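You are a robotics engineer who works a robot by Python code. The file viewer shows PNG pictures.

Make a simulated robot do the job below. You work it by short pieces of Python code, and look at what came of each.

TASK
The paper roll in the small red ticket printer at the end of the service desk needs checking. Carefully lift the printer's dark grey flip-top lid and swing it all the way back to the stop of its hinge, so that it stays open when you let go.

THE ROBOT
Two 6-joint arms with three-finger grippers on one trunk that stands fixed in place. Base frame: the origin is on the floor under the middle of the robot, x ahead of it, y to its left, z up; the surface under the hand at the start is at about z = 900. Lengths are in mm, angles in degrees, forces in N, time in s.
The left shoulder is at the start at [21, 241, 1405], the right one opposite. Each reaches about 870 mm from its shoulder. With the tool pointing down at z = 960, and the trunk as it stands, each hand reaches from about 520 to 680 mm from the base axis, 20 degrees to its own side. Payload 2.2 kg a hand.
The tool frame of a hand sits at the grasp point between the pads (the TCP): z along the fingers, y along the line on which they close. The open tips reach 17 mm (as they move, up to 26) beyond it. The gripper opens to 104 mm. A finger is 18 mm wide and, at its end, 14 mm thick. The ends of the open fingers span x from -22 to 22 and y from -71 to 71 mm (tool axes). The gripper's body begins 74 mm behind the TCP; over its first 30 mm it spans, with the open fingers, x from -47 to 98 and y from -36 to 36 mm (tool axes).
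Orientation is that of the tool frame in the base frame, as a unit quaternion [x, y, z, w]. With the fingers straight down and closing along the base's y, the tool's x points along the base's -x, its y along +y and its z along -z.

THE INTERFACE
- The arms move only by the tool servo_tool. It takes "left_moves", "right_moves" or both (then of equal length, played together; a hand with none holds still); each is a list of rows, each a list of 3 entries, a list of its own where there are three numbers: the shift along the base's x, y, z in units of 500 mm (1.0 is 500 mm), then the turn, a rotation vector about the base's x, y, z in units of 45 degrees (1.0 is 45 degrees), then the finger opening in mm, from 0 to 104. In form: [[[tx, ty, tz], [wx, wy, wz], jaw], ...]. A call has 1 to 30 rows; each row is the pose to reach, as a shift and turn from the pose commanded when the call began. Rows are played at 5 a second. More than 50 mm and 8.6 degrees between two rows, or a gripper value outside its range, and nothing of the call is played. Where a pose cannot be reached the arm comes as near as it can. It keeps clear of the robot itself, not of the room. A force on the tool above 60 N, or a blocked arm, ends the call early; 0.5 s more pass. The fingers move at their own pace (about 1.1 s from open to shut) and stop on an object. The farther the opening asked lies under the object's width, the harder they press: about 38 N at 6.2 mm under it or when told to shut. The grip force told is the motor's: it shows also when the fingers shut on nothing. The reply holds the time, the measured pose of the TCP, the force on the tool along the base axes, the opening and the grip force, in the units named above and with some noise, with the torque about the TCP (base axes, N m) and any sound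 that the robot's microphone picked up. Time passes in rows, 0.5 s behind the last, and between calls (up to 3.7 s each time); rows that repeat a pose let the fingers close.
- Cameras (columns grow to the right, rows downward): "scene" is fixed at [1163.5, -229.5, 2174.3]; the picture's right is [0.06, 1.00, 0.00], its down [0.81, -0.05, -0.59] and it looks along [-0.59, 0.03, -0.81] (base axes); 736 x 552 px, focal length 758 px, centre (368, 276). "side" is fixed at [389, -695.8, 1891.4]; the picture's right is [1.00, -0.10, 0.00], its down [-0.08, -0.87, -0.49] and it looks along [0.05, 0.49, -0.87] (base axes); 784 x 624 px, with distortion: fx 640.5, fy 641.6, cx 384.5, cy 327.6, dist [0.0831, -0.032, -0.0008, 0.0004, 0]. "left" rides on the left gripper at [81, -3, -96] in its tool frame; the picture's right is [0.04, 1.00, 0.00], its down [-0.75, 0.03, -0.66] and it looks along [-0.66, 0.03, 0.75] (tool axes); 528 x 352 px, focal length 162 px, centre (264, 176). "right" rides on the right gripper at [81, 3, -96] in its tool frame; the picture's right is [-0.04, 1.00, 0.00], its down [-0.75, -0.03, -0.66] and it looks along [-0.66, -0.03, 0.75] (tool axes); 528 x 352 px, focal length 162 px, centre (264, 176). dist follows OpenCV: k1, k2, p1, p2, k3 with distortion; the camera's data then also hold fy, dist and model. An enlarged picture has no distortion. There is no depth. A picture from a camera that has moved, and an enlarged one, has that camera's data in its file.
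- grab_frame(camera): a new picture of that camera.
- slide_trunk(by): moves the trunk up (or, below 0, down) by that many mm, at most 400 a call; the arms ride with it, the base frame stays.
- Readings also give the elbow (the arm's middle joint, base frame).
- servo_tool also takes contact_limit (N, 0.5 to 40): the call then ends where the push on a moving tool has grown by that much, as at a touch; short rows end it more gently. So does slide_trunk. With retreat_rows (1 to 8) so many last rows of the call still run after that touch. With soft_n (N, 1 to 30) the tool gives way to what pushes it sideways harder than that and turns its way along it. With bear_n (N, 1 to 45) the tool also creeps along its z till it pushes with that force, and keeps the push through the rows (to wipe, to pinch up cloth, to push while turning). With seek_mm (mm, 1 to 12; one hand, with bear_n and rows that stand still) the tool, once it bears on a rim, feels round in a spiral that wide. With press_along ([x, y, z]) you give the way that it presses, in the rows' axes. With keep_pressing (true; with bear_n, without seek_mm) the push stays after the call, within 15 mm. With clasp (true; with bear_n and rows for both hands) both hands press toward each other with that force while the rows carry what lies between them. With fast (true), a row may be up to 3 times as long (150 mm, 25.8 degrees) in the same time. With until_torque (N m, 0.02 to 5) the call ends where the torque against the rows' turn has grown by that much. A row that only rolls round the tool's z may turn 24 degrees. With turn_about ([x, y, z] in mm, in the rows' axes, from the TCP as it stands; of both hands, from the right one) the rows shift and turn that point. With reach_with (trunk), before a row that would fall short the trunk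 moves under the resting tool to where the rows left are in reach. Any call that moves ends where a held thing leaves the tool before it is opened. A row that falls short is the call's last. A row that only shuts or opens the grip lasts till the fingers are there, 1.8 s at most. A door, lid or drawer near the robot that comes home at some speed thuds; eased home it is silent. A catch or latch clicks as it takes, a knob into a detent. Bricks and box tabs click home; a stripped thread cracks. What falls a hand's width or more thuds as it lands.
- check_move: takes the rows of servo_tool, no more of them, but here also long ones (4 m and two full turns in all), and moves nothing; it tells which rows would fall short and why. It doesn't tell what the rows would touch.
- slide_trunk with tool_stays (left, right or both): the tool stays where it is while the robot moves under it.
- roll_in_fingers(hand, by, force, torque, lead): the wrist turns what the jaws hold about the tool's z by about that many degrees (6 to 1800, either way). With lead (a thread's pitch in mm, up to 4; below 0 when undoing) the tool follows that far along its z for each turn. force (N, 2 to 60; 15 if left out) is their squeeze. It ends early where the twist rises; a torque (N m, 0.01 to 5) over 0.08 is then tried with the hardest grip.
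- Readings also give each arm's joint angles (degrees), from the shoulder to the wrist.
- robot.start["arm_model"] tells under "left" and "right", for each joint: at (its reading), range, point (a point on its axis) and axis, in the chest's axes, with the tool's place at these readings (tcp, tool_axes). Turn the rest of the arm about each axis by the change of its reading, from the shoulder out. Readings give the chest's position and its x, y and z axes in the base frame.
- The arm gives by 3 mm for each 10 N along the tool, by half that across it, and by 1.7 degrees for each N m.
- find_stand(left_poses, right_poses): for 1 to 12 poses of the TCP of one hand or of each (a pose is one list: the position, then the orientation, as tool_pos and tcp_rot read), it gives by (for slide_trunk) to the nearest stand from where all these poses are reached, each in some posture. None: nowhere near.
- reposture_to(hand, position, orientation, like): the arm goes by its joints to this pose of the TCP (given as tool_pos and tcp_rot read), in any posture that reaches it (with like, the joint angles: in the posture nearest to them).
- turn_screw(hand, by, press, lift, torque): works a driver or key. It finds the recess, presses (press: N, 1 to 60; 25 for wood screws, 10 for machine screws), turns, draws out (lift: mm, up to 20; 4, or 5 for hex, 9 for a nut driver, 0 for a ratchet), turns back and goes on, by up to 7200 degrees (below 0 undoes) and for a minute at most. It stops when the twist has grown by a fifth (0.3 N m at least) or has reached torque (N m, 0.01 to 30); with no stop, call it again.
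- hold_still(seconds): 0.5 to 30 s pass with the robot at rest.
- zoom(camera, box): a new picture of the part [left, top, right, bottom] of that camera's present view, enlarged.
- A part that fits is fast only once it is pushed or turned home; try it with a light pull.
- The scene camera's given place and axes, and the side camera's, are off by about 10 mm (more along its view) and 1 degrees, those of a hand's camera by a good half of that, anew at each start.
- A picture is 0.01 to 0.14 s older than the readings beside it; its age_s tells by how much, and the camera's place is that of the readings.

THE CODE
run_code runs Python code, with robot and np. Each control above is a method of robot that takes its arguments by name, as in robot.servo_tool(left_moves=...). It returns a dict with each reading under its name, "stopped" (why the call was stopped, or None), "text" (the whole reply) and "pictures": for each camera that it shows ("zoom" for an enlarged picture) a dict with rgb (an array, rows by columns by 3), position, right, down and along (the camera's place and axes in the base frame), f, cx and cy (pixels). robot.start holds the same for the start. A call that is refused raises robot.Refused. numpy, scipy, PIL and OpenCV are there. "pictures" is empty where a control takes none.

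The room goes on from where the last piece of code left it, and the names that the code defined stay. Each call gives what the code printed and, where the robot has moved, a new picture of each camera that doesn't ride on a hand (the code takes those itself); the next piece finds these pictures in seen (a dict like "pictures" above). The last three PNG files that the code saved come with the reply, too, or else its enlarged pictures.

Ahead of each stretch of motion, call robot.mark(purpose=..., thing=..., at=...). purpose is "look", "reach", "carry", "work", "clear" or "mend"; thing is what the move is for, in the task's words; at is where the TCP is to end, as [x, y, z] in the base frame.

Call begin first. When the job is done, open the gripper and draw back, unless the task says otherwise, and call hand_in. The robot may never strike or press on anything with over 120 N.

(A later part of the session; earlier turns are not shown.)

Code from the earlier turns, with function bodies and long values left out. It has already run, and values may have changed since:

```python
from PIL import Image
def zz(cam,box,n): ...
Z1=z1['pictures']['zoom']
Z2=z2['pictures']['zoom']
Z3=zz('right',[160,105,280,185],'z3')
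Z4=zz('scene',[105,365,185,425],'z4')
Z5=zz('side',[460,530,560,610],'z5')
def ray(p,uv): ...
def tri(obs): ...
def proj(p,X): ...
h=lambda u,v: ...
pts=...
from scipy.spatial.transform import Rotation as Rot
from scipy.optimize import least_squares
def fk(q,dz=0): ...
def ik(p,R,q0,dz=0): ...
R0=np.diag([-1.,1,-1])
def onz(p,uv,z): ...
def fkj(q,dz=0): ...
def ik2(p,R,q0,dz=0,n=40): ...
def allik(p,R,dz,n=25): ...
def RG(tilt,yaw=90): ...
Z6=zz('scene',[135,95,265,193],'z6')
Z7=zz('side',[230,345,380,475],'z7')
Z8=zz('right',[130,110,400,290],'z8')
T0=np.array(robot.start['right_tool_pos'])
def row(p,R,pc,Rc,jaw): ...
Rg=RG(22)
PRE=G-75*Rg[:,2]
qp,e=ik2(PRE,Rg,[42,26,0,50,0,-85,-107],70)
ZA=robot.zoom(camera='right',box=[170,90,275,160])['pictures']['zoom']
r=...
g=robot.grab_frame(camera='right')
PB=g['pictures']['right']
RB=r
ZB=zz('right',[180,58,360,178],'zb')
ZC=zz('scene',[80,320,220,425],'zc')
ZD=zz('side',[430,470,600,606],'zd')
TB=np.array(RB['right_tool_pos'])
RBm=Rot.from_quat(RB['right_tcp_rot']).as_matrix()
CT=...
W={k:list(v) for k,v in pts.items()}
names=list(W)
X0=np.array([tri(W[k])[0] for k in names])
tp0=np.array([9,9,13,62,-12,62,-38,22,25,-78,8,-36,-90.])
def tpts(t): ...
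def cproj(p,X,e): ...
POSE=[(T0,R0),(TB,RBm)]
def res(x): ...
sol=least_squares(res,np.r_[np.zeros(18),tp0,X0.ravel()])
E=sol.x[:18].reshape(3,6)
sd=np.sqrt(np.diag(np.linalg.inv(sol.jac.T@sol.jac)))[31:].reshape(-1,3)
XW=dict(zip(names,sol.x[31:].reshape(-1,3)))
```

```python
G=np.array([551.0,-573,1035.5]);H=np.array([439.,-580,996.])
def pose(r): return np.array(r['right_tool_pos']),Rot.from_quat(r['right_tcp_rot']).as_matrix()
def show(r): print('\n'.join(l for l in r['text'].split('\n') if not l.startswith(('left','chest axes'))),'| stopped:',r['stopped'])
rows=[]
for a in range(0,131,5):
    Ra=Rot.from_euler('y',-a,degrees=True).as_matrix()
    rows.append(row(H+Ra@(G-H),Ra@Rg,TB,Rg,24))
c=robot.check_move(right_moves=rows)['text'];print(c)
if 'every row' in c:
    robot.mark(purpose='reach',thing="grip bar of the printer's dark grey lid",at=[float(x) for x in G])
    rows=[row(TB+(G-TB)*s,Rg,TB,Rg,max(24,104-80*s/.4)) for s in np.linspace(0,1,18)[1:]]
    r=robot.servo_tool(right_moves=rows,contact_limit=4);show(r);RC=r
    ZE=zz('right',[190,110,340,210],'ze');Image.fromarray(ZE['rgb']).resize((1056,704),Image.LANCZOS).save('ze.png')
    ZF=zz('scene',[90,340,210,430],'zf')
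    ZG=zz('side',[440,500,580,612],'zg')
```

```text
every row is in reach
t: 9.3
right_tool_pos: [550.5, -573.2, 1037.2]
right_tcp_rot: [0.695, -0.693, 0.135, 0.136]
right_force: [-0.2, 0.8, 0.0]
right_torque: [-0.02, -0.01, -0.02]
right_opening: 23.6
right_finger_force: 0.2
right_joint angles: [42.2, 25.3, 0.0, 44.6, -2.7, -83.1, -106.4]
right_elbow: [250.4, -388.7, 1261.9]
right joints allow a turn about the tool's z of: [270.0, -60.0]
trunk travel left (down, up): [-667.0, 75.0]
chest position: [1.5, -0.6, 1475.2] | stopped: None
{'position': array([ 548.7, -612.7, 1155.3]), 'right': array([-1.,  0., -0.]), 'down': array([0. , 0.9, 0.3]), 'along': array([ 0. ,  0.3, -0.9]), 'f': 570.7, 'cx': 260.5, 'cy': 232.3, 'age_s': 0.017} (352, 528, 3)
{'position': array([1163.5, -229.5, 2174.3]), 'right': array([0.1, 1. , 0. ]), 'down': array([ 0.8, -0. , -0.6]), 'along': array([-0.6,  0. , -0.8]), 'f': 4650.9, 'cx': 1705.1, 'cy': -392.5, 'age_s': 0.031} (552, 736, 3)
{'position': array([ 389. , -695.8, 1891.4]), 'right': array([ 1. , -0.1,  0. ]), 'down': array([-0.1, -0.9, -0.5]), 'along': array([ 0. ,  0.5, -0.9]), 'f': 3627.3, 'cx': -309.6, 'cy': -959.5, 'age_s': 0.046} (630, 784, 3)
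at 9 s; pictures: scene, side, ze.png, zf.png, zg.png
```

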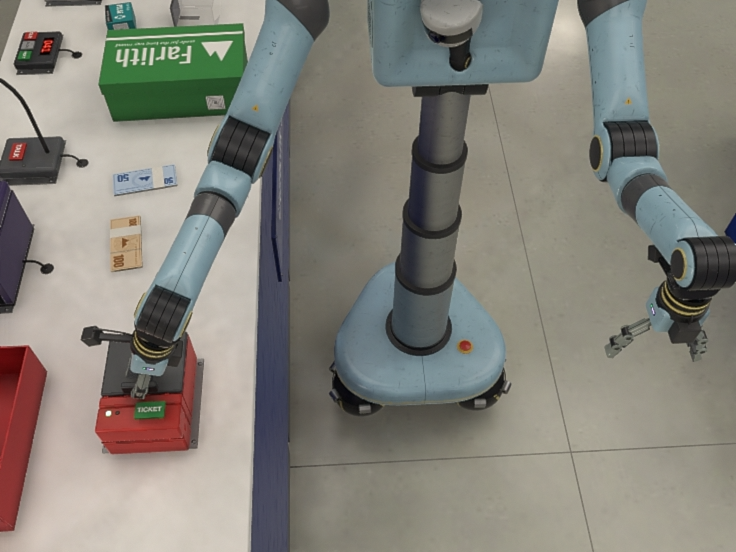

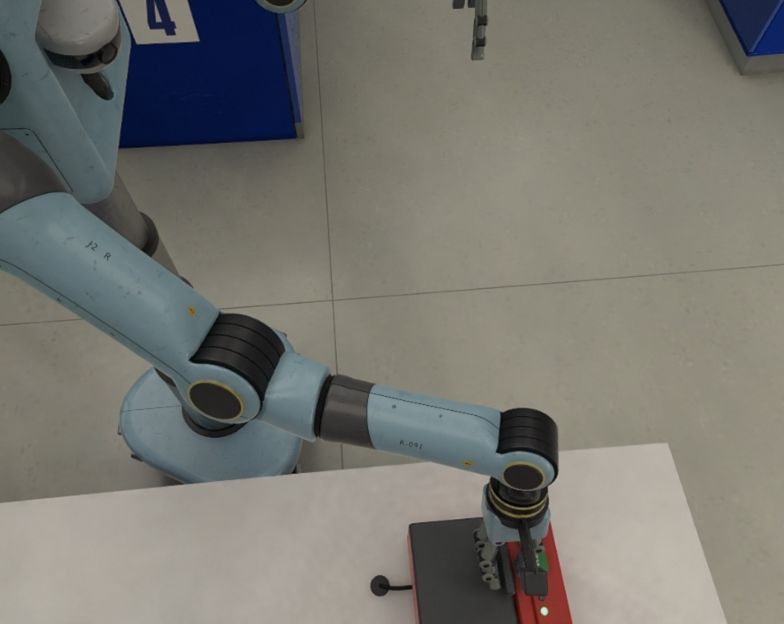

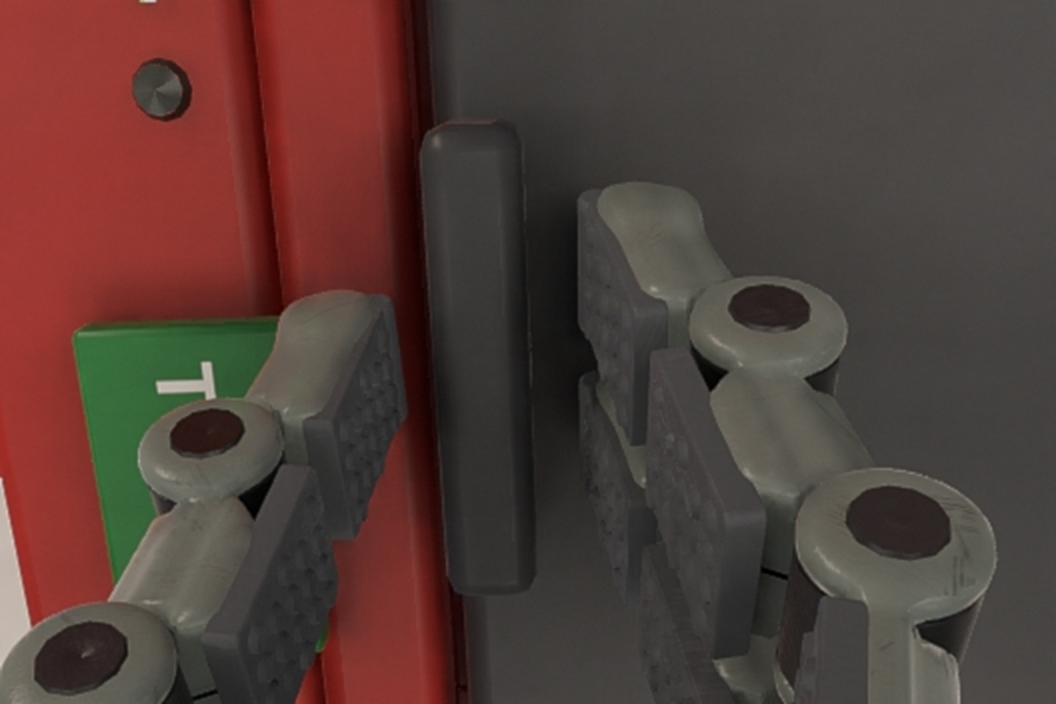

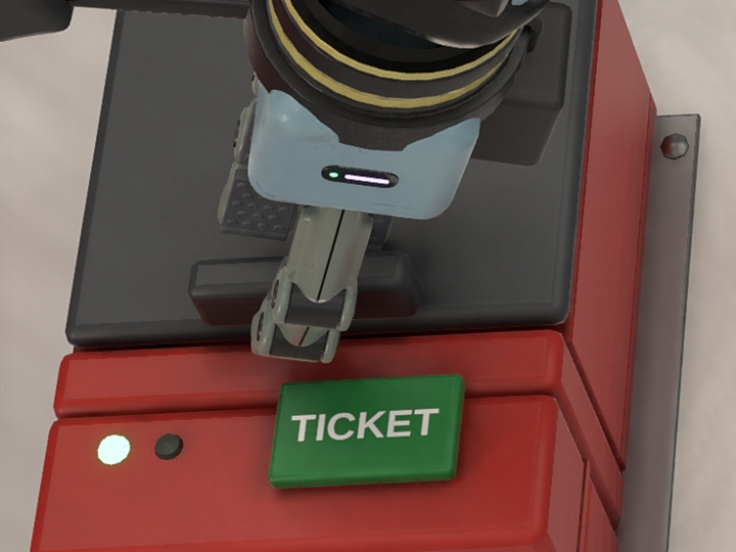

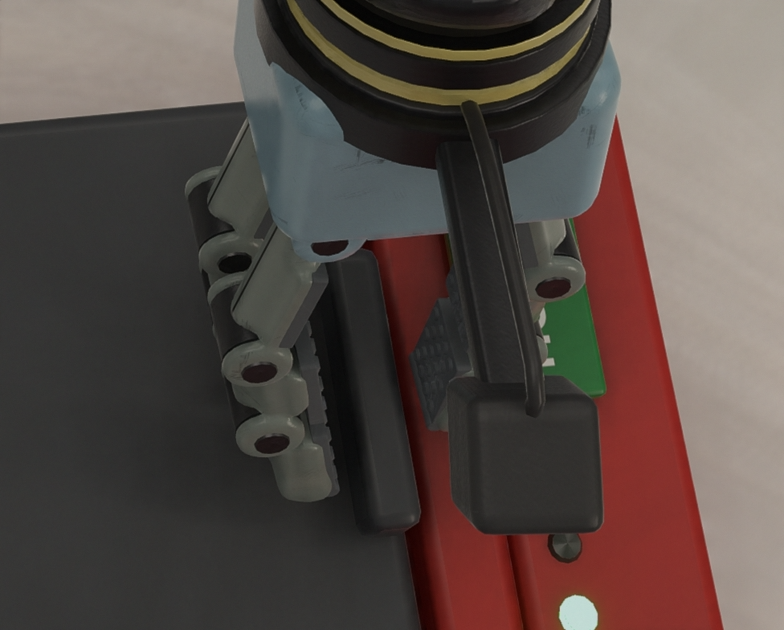

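```python
CT.update({id(ZE):2,id(ZF):0,id(ZG):1});POSE.append(pose(RC))
for k,uv in {'knob':(160,89),'tk f-':(76,335),'bar f-':(428,143),'bar r-':(514,140),'bar f+':(453,588),'bar r+':(529,586)}.items(): W[k].append((ZE,h(*uv)))
tp_old=tpts
def tpts(t):
    o=tp_old(t);o[-1][1].append((ZF,(334,174),2));o[4][1].append((ZG,(329,245),2));return o
sol=least_squares(res,sol.x)
E=sol.x[:18].reshape(3,6);print(E,sol.x[18:31],np.sqrt(np.mean(sol.fun**2)),np.abs(sol.fun).max())
sd=np.sqrt(np.diag(np.linalg.inv(sol.jac.T@sol.jac)))[31:].reshape(-1,3)
XW=dict(zip(names,sol.x[31:].reshape(-1,3)))
for k,s in zip(names,sd):print(k,XW[k],s)
def ctri(obs):
    s=least_squares(lambda X:np.concatenate([(cproj(p,X,E[CT[id(p)]])[0]-uv)*cproj(p,X,E[CT[id(p)]])[1]/p['f'] for p,uv in obs]),tri(obs)[0]);return s.x,round(float(np.linalg.norm(s.fun)),1)
for n,o in {'pair tip':[(ZE,h(581,193)),(ZG,(339,493))],'single tip':[(ZE,h(391,297)),(ZG,(430,430))],'pair disc':[(ZE,h(769,307)),(ZG,(271,443))]}.items():
    X,e=ctri(o);print(n,X,e,POSE[2][1].T@(X-POSE[2][0]))
print('body top rear +',ctri([(Z1,(501,85)),(Z3,h(676,209)),(ZA,h(699,291)),(Z2,(160,242))]))
print('body top rear -',ctri([(Z3,h(237,229)),(ZA,h(249,309)),(Z2,(196,609))]))
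print('body bot rear +',ctri([(Z1,(531,165)),(Z3,h(704,104)),(ZA,h(724,193))]))
```

```text
[[ -4.   -3.7 -11.6   0.8  -0.4   0.1]
 [-10.9  -4.4  11.6   1.2  -0.3   0.5]
 [  3.3  -4.7  -1.8   0.1  -0.2  -0.2]] [   9.1    9.1   12.8   63.3  -12.7   53.7  -41.3   25.1   24.8  -78.5
    7.5  -36.4 -106.3] 0.6412452220018887 2.5333094719535185
lid r- [ 437.8 -648.9  997. ] [0.5 1.2 3.6]
lid r+ [ 437.6 -512.4  996.6] [0.6 1.  3.6]
lid f+ [ 556.5 -512.8  996.7] [0.6 1.  3.6]
lid f- [ 555.4 -649.8  996.9] [0.6 1.3 3.6]
led [ 592.8 -631.9  998.8] [0.5 1.2 3.5]
knob [ 592.9 -616.7 1000.1] [0.4 1.2 3.5]
tk r- [ 578.1 -586.  1004.1] [0.6 1.2 3.5]
tk r+ [ 578.4 -536.7 1004.1] [0.6 1.1 3.5]
tk f+ [ 607.8 -537.  1004. ] [0.7 1.1 3.5]
tk f- [ 607.5 -586.2 1004.1] [0.6 1.2 3.5]
bar r- [ 546.7 -610.  1018.7] [0.5 1.2 3.5]
bar r+ [ 547.4 -552.5 1018.6] [0.5 1.  3.5]
bar f+ [ 557.  -552.8 1018.8] [0.5 1.  3.5]
bar f- [ 556.4 -610.  1018.9] [0.5 1.2 3.5]
screw r+ [ 452.  -504.4  901.4] [0.7 1.1 4. ]
screw f+ [ 610.1 -504.9  901.4] [0.9 1.3 4. ]
plate r+ [ 440.3 -497.6  899.3] [0.7 1.1 4. ]
plate f+ [ 622.4 -497.8  899.3] [0.9 1.3 4. ]
grom [ 391.1 -573.6  900.9] [0.7 1.1 4.2]
plate r- [ 440.3 -665.4  899.3] [0.9 1.6 4.1]
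pair tip [ 540.  -603.3 1017.8] 0.4 [20.6 10.5 29.3]
single tip [ 563.9 -591.2 1012.7] 0.1 [  7.5 -13.4  29.4]
pair disc [ 522.4 -594.1 1042.3] 0.2 [21.2 28.2  3.2]
body top rear + (array([ 436.6, -511.7,  984.4]), 1.5)
body top rear - (array([ 435.3, -649.7,  987.9]), 1.1)
body bot rear + (array([ 436.8, -511.7,  897.6]), 1.1)
at 9 s; pictures: none, as the robot has not moved
```

```python
pc=np.array(RC['right_tool_pos']);G=pc+[1,0,-3]
robot.mark(purpose='reach',thing="grip bar of the printer's dark grey lid",at=[float(x) for x in G])
r=robot.servo_tool(right_moves=[row(G,Rg,pc,Rg,19),row(G,Rg,pc,Rg,6)]);show(r);RD=r
ZH=zz('right',[190,110,340,210],'ze');Image.fromarray(ZH['rgb']).resize((1056,704),Image.LANCZOS).save('ze.png')
```

```text
t: 10.1
right_tool_pos: [551.4, -572.2, 1033.4]
right_tcp_rot: [0.695, -0.693, 0.135, 0.136]
right_force: [-1.2, -0.1, -0.4]
right_torque: [-0.05, 0.03, -0.01]
right_opening: 13.2
right_finger_force: 27.8
right_joint angles: [42.7, 25.1, 0.0, 43.2, -3.0, -82.3, -106.4]
right_elbow: [254.0, -386.3, 1269.1]
right joints allow a turn about the tool's z of: [270.0, -60.0]
trunk travel left (down, up): [-667.0, 75.0]
chest position: [1.3, -0.7, 1475.2] | stopped: None
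{'position': array([ 550.3, -612.4, 1154.1]), 'right': array([-1.,  0., -0.]), 'down': array([0. , 0.9, 0.3]), 'along': array([ 0. ,  0.3, -0.9]), 'f': 570.7, 'cx': 260.5, 'cy': 232.3, 'age_s': 0.027} (352, 528, 3)
at 10 s; pictures: scene, side, ze.png
```

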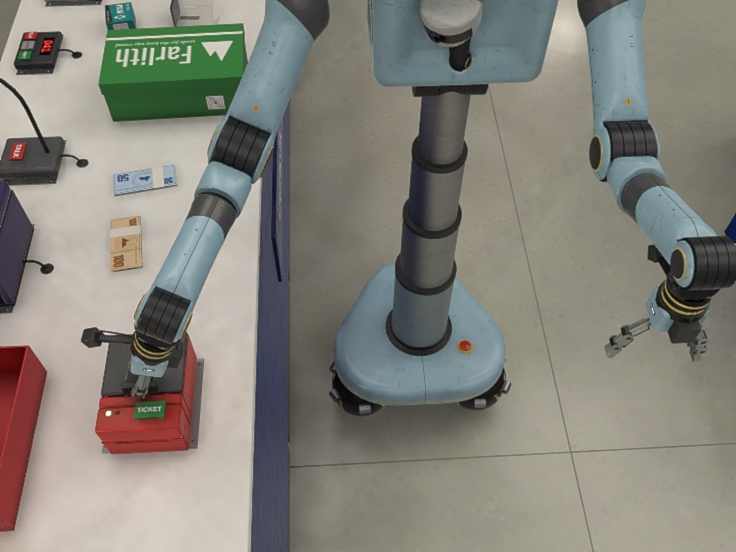

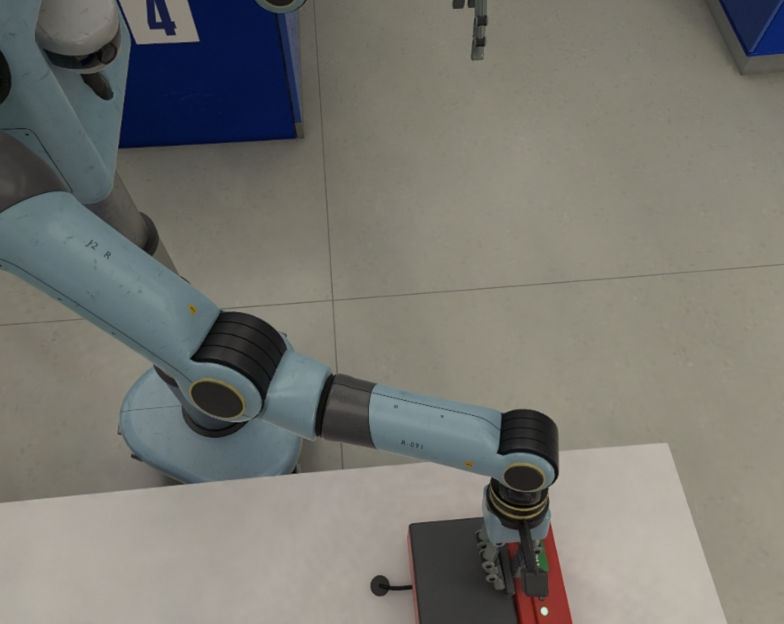

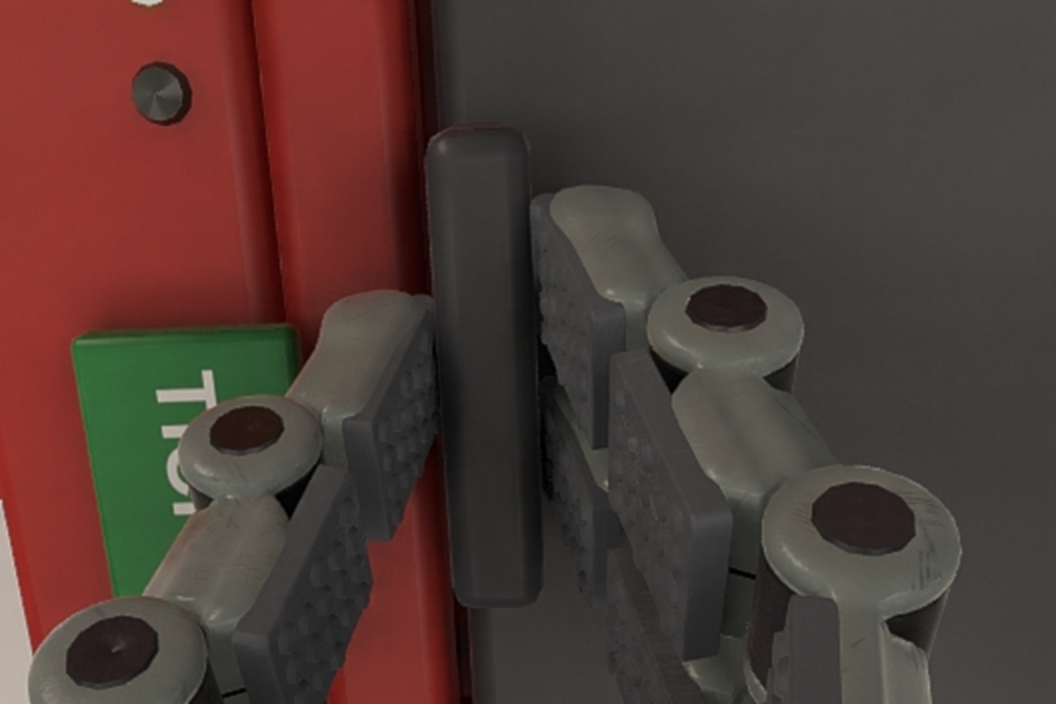

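```python
G=np.array([551.4,-572.7,1034.2]);H=np.array([437.5,-580,992.5])
def arc(a,H_=None):
    H_=H if H_ is None else H_
    Ra=Rot.from_euler('y',-a,degrees=True).as_matrix();return H_+Ra@(G-H_),Ra@Rg
def state(r):
    p,R=pose(r);rv=np.degrees(Rot.from_matrix(R@Rg.T).as_rotvec());a=-rv[1]
    Ra=Rot.from_euler('y',-a,degrees=True).as_matrix()
    print('rotvec',rv,'off arc (lid frame)',Ra.T@(p-arc(a)[0]),'force (lid frame)',Ra.T@np.array(r['right_force']));return a
robot.mark(purpose='work',thing="printer's dark grey flip-top lid",at=[float(x) for x in arc(45)[0]])
r=robot.servo_tool(right_moves=[row(*arc(a),G,Rg,6) for a in np.linspace(0,45,21)[1:]],contact_limit=12);show(r);state(r);RE=r
ZI=zz('right',[190,110,340,210],'ze');Image.fromarray(ZI['rgb']).resize((1056,704),Image.LANCZOS).save('ze.png')
ZJ=zz('scene',[50,250,250,460],'zf')
ZK=zz('side',[360,474,600,624],'zg')
```

```text
t: 14.6
right_tool_pos: [488.4, -572.8, 1102.3]
right_tcp_rot: [-0.592, 0.691, -0.39, 0.139]
right_force: [-3.1, -0.9, -2.3]
right_torque: [-0.09, 0.17, -0.01]
right_opening: 13.2
right_finger_force: 27.3
right_joint angles: [-5.1, 51.2, 0.0, 99.1, 16.6, -53.2, -62.5]
right_elbow: [30.6, -508.3, 1258.2]
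right joints allow a turn about the tool's z of: [230.0, -110.0]
trunk travel left (down, up): [-667.0, 75.0]
chest position: [1.6, -1.9, 1474.4] | stopped: None
rotvec [ -0.1 -44.7   0.3] off arc (lid frame) [-0.5 -0.1  0.4] force (lid frame) [-3.8 -0.9  0.5]
{'position': array([ 403.4, -614. , 1184. ]), 'right': array([-0.7,  0. , -0.7]), 'down': array([-0.2,  0.9,  0.2]), 'along': array([ 0.7,  0.3, -0.7]), 'f': 570.7, 'cx': 260.5, 'cy': 232.3, 'age_s': 0.045} (352, 528, 3)
{'position': array([1163.5, -229.5, 2174.3]), 'right': array([0.1, 1. , 0. ]), 'down': array([ 0.8, -0. , -0.6]), 'along': array([-0.6,  0. , -0.8]), 'f': 1993.3, 'cx': 941.0, 'cy': 68.3, 'age_s': 0.026} (552, 736, 3)
{'position': array([ 389. , -695.8, 1891.4]), 'right': array([ 1. , -0.1,  0. ]), 'down': array([-0.1, -0.9, -0.5]), 'along': array([ 0. ,  0.5, -0.9]), 'f': 2116.6, 'cx': 80.7, 'cy': -405.6, 'age_s': 0.041} (630, 784, 3)
at 15 s; pictures: scene, side, ze.png, zf.png, zg.png
```

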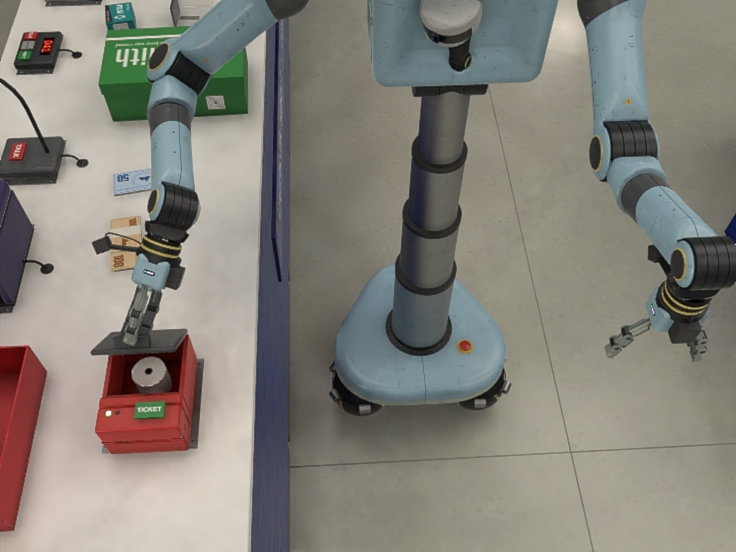

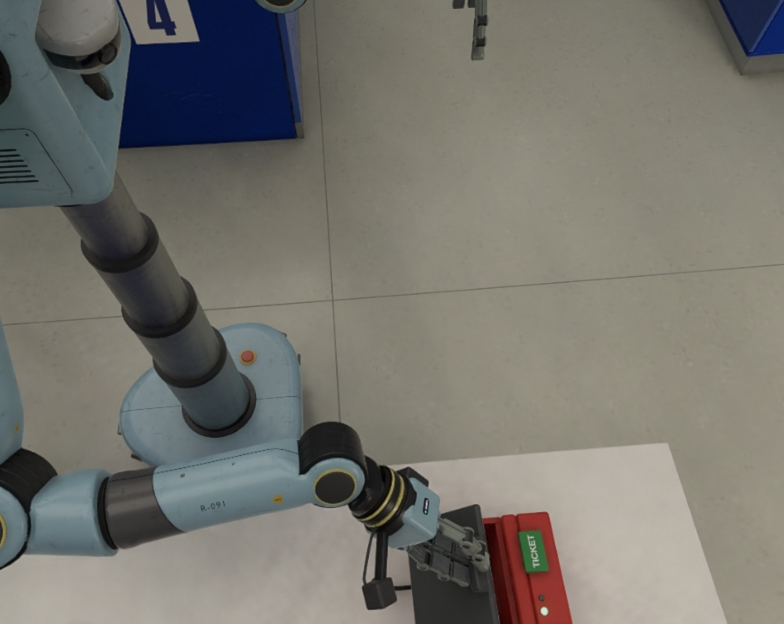

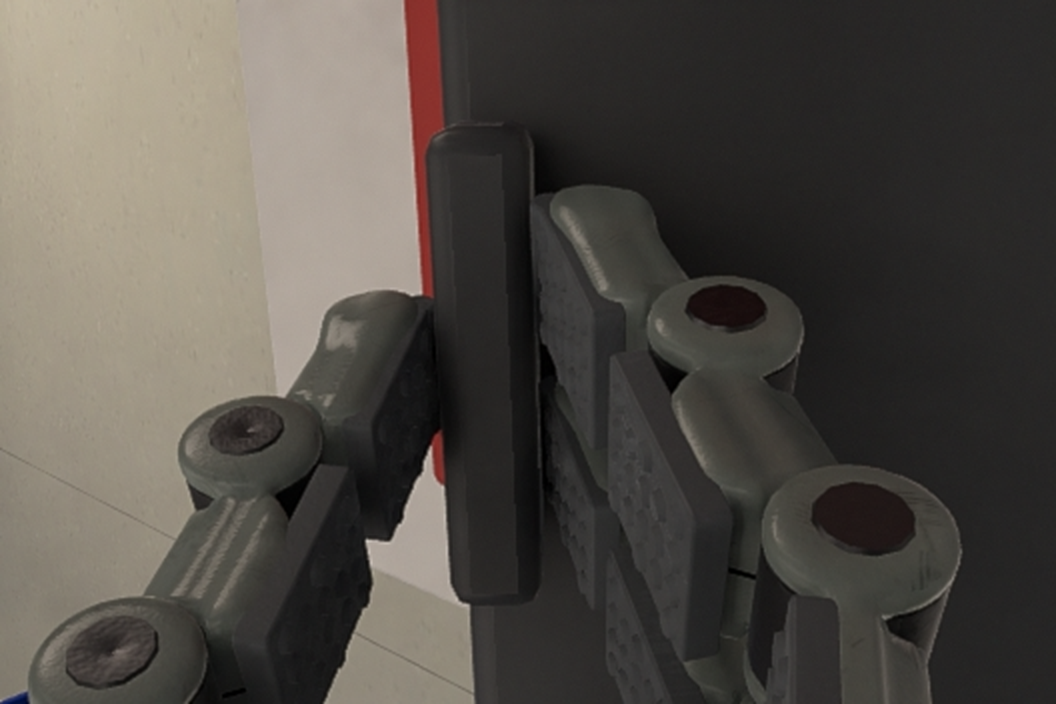

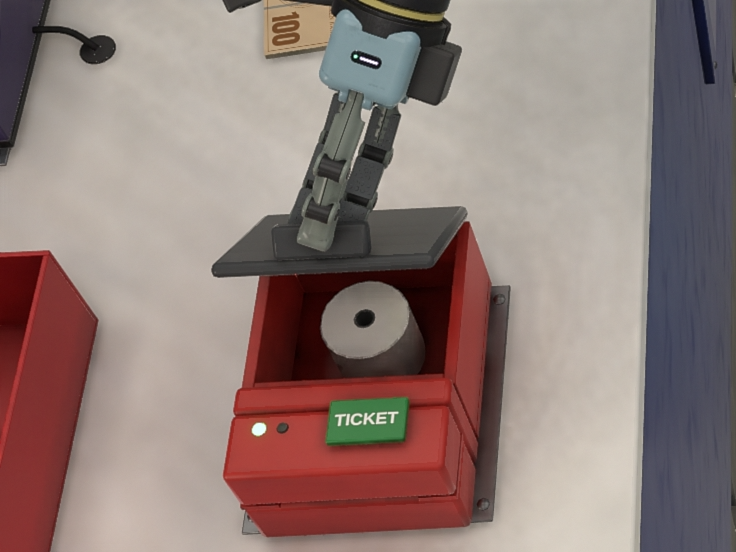

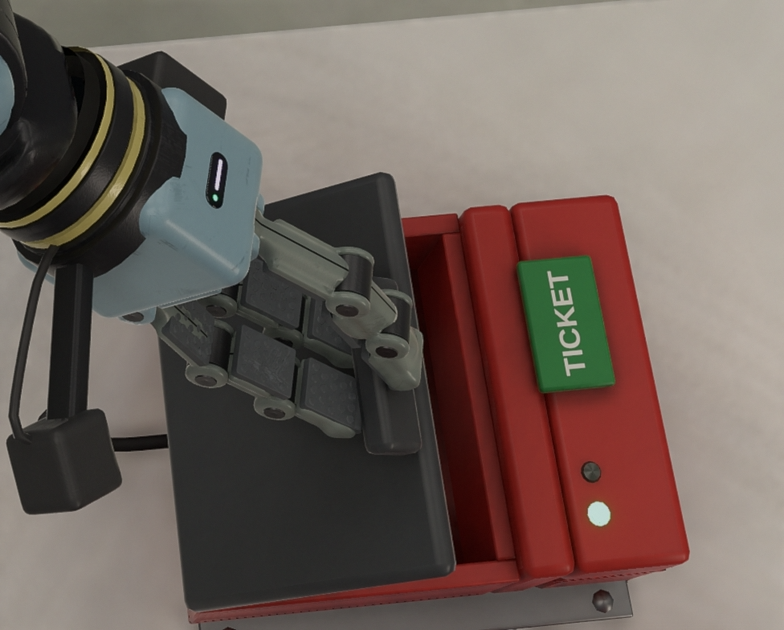

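```python
def arc2(a,dr):
    p,R=arc(a);Ra=Rot.from_euler('y',-a,degrees=True).as_matrix();return p+Ra@np.array([dr,0,0]),R
robot.mark(purpose='work',thing="printer's dark grey flip-top lid",at=[float(x) for x in arc(90)[0]])
pc,Rc=arc(45)
r=robot.servo_tool(right_moves=[row(*arc2(a,-1.0*(a-45)/45),pc,Rc,6) for a in np.linspace(45,90,21)[1:]],contact_limit=10);show(r);a=state(r);RF=r
if r['stopped'] is None and np.linalg.norm(r['right_force'])<6:
    robot.mark(purpose='work',thing="printer's dark grey flip-top lid, to the stop of its hinge",at=[float(x) for x in arc(110)[0]])
    pc,Rc=arc2(90,-1)
    r=robot.servo_tool(right_moves=[row(*arc2(a,-1.0),pc,Rc,6) for a in np.linspace(90,118,25)[1:]],contact_limit=4);show(r);a=state(r);RGr=r
ZI=zz('right',[190,110,340,210],'ze');Image.fromarray(ZI['rgb']).resize((1056,704),Image.LANCZOS).save('ze.png')
ZJ=zz('scene',[20,170,300,460],'zf')
ZK=zz('side',[180,400,600,624],'zg')
```

```text
t: 19.0
right_tool_pos: [395.1, -572.9, 1106.9]
right_tcp_rot: [0.397, -0.582, 0.59, -0.395]
right_force: [-2.2, -3.8, 7.2]
right_torque: [-0.46, -0.02, 0.17]
right_opening: 13.2
right_finger_force: 27.7
right_joint angles: [-32.5, 49.6, 0.0, 97.5, -84.8, -38.9, 47.6]
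right_elbow: [-72.9, -500.6, 1273.1]
right joints allow a turn about the tool's z of: [120.0, -220.0]
trunk travel left (down, up): [-667.0, 75.0]
chest position: [0.7, -0.7, 1474.9] | stopped: None
rotvec [ -0.4 -90.2   0.6] off arc (lid frame) [ 0.7 -0.2  0.2] force (lid frame) [ 7.2 -3.8  2.2]
{'position': array([ 277.7, -613.6, 1104.1]), 'right': array([ 0.,  0., -1.]), 'down': array([-0.3,  0.9,  0. ]), 'along': array([0.9, 0.3, 0. ]), 'f': 570.7, 'cx': 260.5, 'cy': 232.3, 'age_s': 0.045} (352, 528, 3)
{'position': array([1163.5, -229.5, 2174.3]), 'right': array([0.1, 1. , 0. ]), 'down': array([ 0.8, -0. , -0.6]), 'along': array([-0.6,  0. , -0.8]), 'f': 1443.4, 'cx': 700.5, 'cy': 201.8, 'age_s': 0.026} (552, 736, 3)
{'position': array([ 389. , -695.8, 1891.4]), 'right': array([ 1. , -0.1,  0. ]), 'down': array([-0.1, -0.9, -0.5]), 'along': array([ 0. ,  0.5, -0.9]), 'f': 1206.7, 'cx': 381.9, 'cy': 23.6, 'age_s': 0.042} (630, 784, 3)
at 19 s; pictures: scene, side, ze.png, zf.png, zg.png
```

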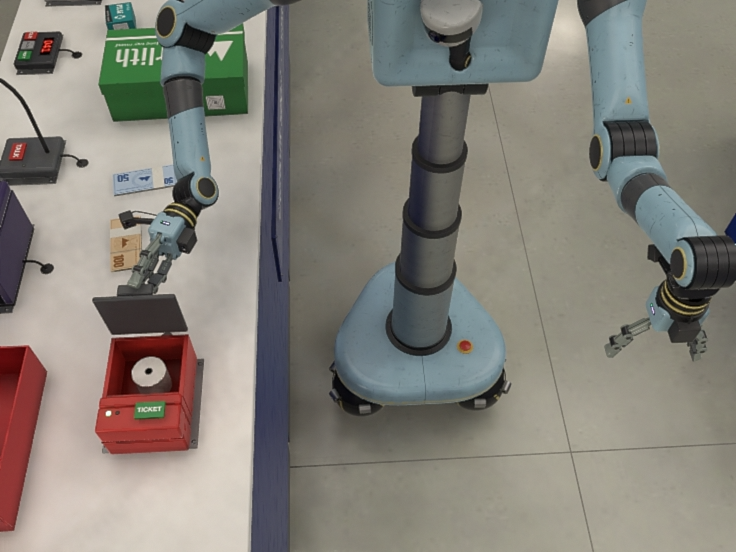

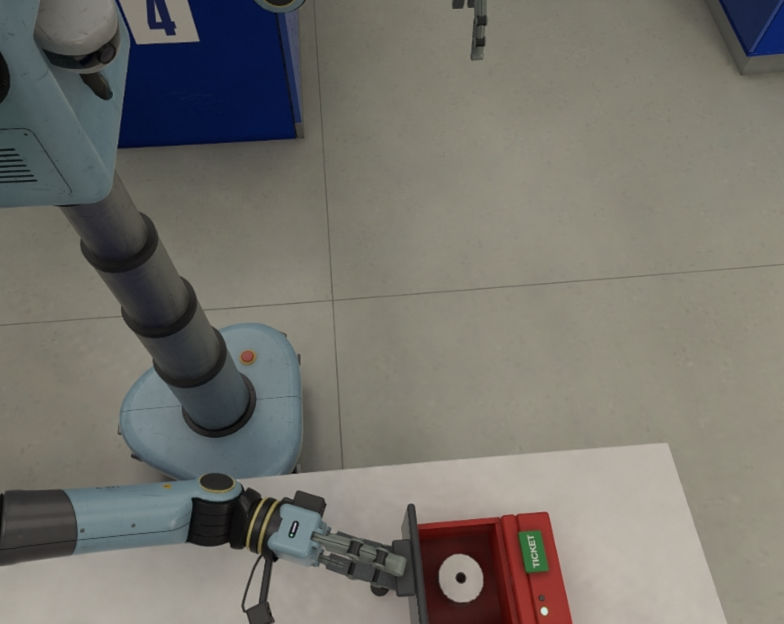

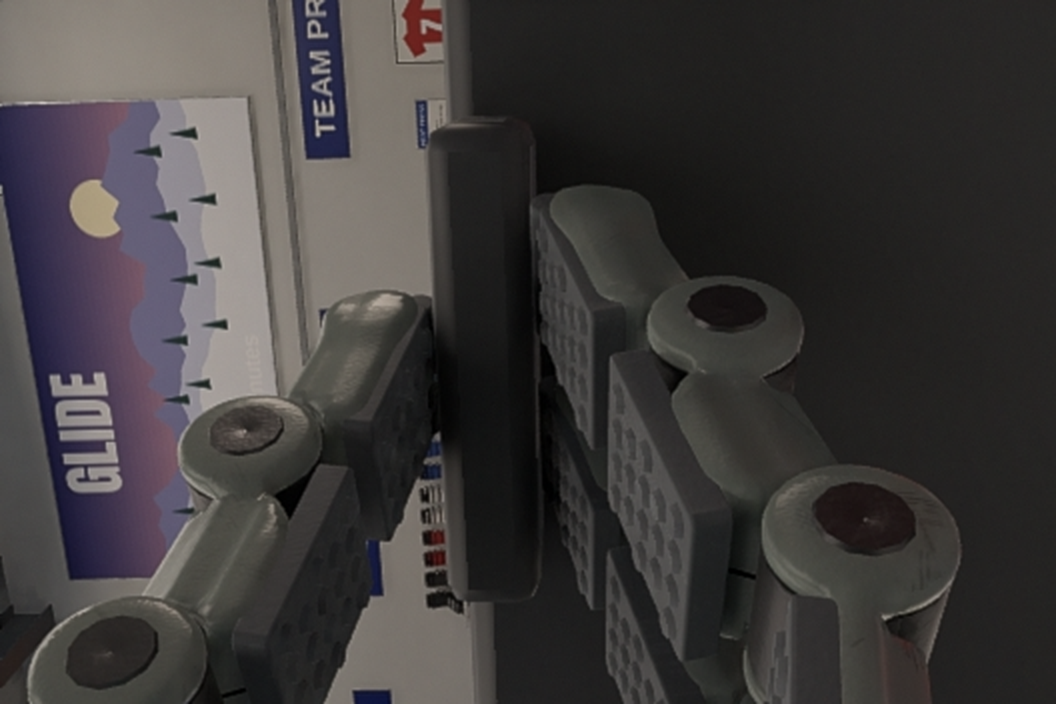

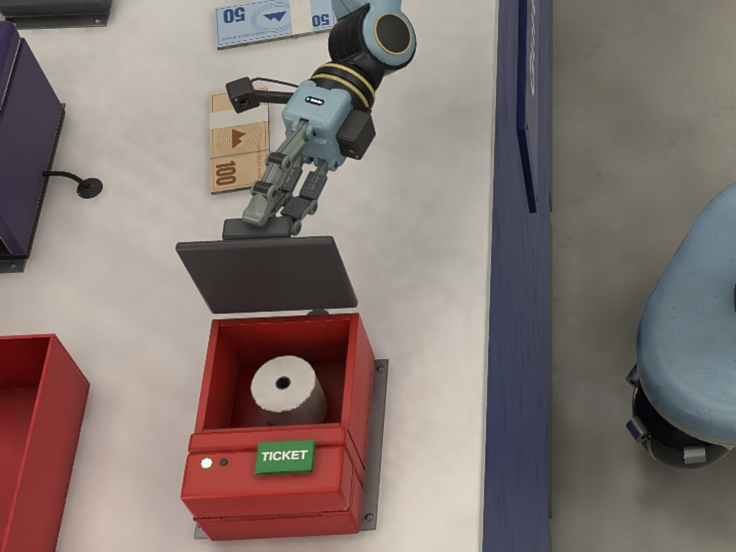

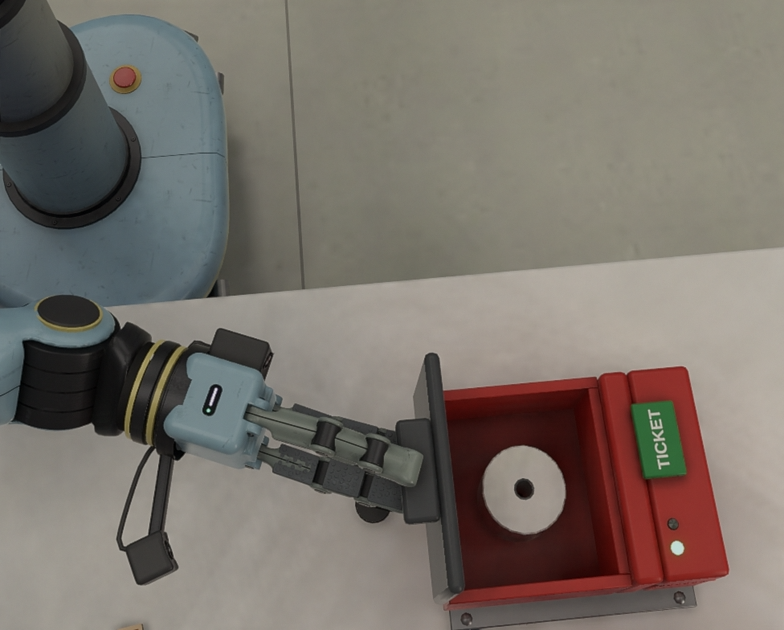

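```python
robot.mark(purpose='work',thing="printer's dark grey flip-top lid, to the stop of its hinge",at=[float(x) for x in arc(110)[0]])
pc,Rc=arc2(90,-1)
def arc3(a):
    p,R=arc2(a,np.interp(a,[90,95,118],[-1,1.0,2.2]));return p+[0,np.interp(a,[90,95],[0,-.6]),0],R
r=robot.servo_tool(right_moves=[row(*arc3(a),pc,Rc,6) for a in np.linspace(90,118,25)[1:]],contact_limit=5);show(r);a=state(r);RGr=r
ZI=zz('right',[190,110,340,210],'ze');Image.fromarray(ZI['rgb']).resize((1056,704),Image.LANCZOS).save('ze.png')
ZJ=zz('scene',[20,170,300,460],'zf')
ZK=zz('side',[180,400,600,624],'zg')
```

```text
t: 21.7
right_tool_pos: [376.0, -573.2, 1099.4]
right_tcp_rot: [0.348, -0.544, 0.621, -0.444]
right_force: [-1.8, 1.2, -0.1]
right_torque: [-0.16, 0.07, 0.03]
right_opening: 13.2
right_finger_force: 27.9
right_joint angles: [-30.4, 43.0, 0.0, 90.3, -105.6, -45.3, 65.6]
right_elbow: [-82.9, -473.7, 1244.8]
right joints allow a turn about the tool's z of: [100.0, -230.0]
trunk travel left (down, up): [-667.0, 75.0]
chest position: [0.2, -0.2, 1475.1]
stopped in row 11 (right hand): the force on the tool changed by as much as was asked; the commanded pose now lies on the row's line, as far along as the tool got | stopped: stopped in row 11 (right hand): the force on the tool changed by as much as was asked; the commanded pose now lies on the row's line, as far along as the tool got
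rotvec [ -0.3 -99.9   1. ] off arc (lid frame) [ 2.  -0.5  0.4] force (lid frame) [0.2 1.2 1.8]
{'position': array([ 258.8, -615. , 1075.3]), 'right': array([ 0.2,  0. , -1. ]), 'down': array([-0.3,  0.9, -0. ]), 'along': array([0.9, 0.3, 0.2]), 'f': 570.7, 'cx': 260.5, 'cy': 232.3, 'age_s': 0.039} (352, 528, 3)
{'position': array([1163.5, -229.5, 2174.3]), 'right': array([0.1, 1. , 0. ]), 'down': array([ 0.8, -0. , -0.6]), 'along': array([-0.6,  0. , -0.8]), 'f': 1443.4, 'cx': 700.5, 'cy': 201.8, 'age_s': 0.02} (552, 736, 3)
{'position': array([ 389. , -695.8, 1891.4]), 'right': array([ 1. , -0.1,  0. ]), 'down': array([-0.1, -0.9, -0.5]), 'along': array([ 0. ,  0.5, -0.9]), 'f': 1206.7, 'cx': 381.9, 'cy': 23.6, 'age_s': 0.035} (630, 784, 3)
at 22 s; pictures: scene, side, ze.png, zf.png, zg.png
```

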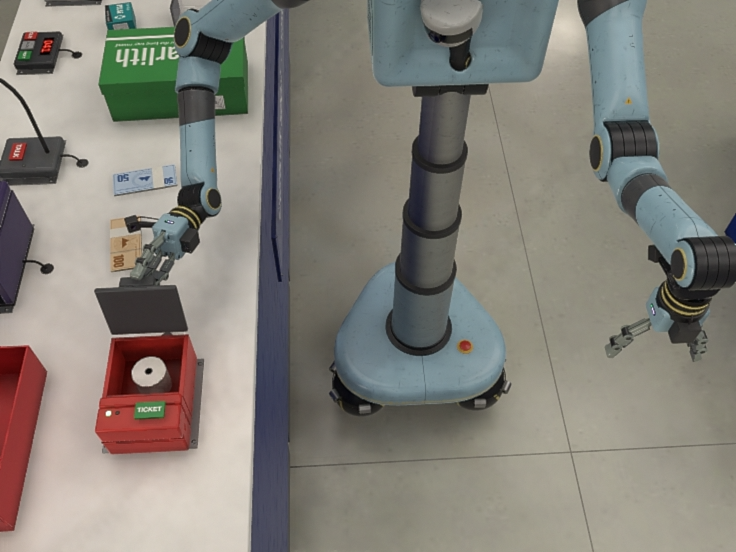

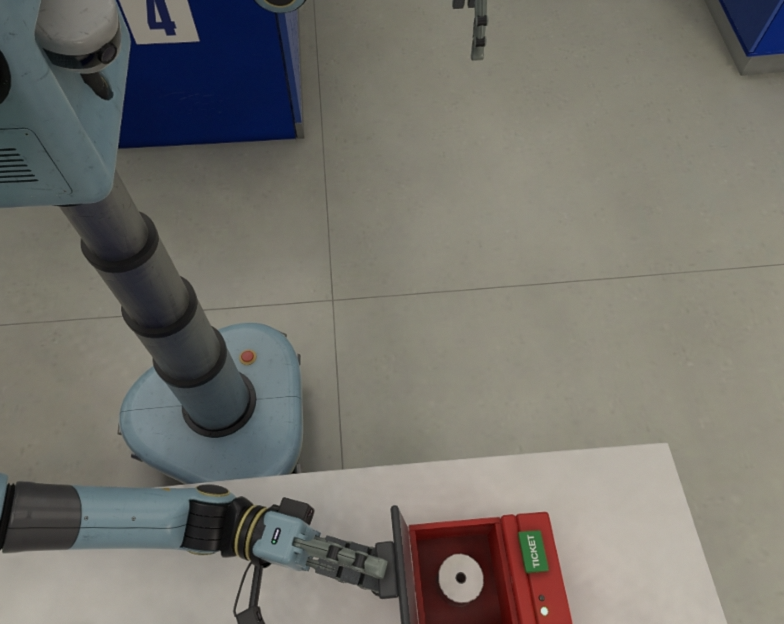

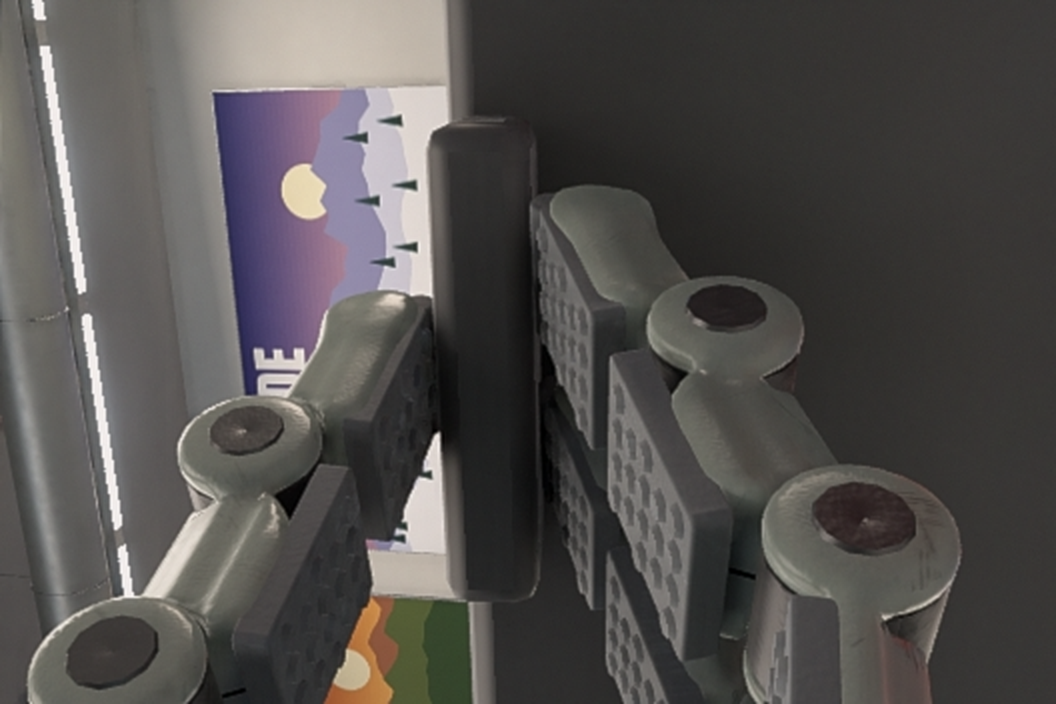

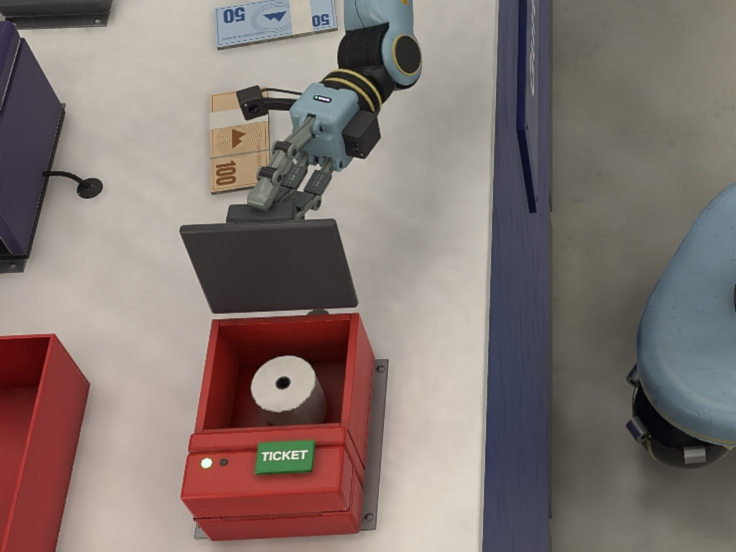

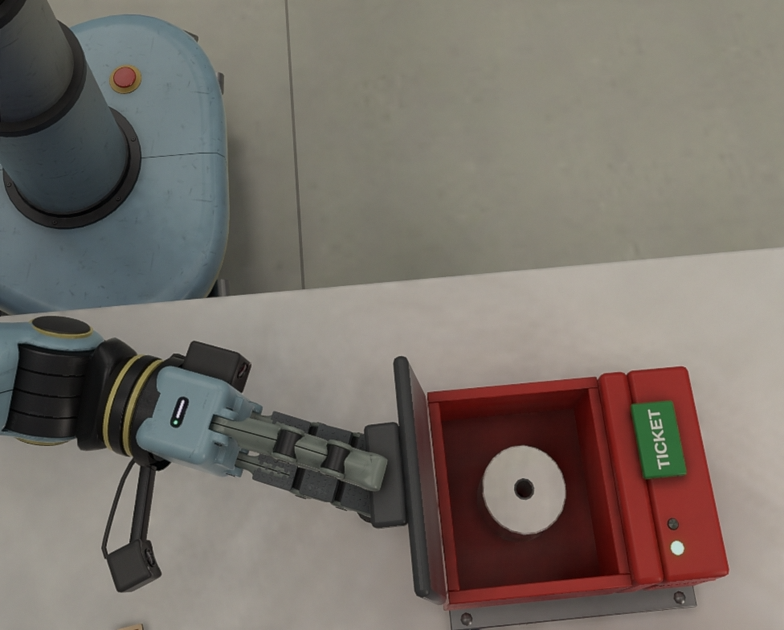

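```python
pc,Rc=arc3(100)
r=robot.servo_tool(right_moves=[row(*arc3(a),pc,Rc,6) for a in np.linspace(100,119,20)[1:]],contact_limit=7);show(r);a=state(r);RH=r
ZI=zz('right',[190,110,340,210],'ze');Image.fromarray(ZI['rgb']).resize((1056,704),Image.LANCZOS).save('ze.png')
ZJ=zz('scene',[20,170,300,460],'zf')
ZK=zz('side',[180,400,600,624],'zg')
```

```text
t: 23.3
right_tool_pos: [370.6, -572.7, 1095.8]
right_tcp_rot: [0.329, -0.524, 0.635, -0.462]
right_force: [2.0, 0.9, -0.9]
right_torque: [-0.23, 0.19, 0.05]
right_opening: 13.2
right_finger_force: 28.0
right_joint angles: [-28.7, 40.4, 0.0, 86.4, -113.2, -48.7, 72.3]
right_elbow: [-80.3, -464.4, 1231.2]
right joints allow a turn about the tool's z of: [100.0, -240.0]
trunk travel left (down, up): [-667.0, 75.0]
chest position: [2.4, -0.9, 1474.1]
stopped in row 6 (right hand): the force on the tool changed by as much as was asked; the commanded pose now lies on the row's line, as far along as the tool got | stopped: stopped in row 6 (right hand): the force on the tool changed by as much as was asked; the commanded pose now lies on the row's line, as far along as the tool got
rotvec [  -0.7 -104.     1.7] off arc (lid frame) [ 2.5  0.  -1.8] force (lid frame) [-1.4  0.9 -1.7]
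{'position': array([ 256.3, -614.6, 1064. ]), 'right': array([ 0.3,  0. , -1. ]), 'down': array([-0.3,  0.9, -0.1]), 'along': array([0.9, 0.3, 0.2]), 'f': 570.7, 'cx': 260.5, 'cy': 232.3, 'age_s': 0.017} (352, 528, 3)
{'position': array([1163.5, -229.5, 2174.3]), 'right': array([0.1, 1. , 0. ]), 'down': array([ 0.8, -0. , -0.6]), 'along': array([-0.6,  0. , -0.8]), 'f': 1443.4, 'cx': 700.5, 'cy': 201.8, 'age_s': 0.031} (552, 736, 3)
{'position': array([ 389. , -695.8, 1891.4]), 'right': array([ 1. , -0.1,  0. ]), 'down': array([-0.1, -0.9, -0.5]), 'along': array([ 0. ,  0.5, -0.9]), 'f': 1206.7, 'cx': 381.9, 'cy': 23.6, 'age_s': 0.046} (630, 784, 3)
at 23 s; pictures: scene, side, ze.png, zf.png, zg.png
```

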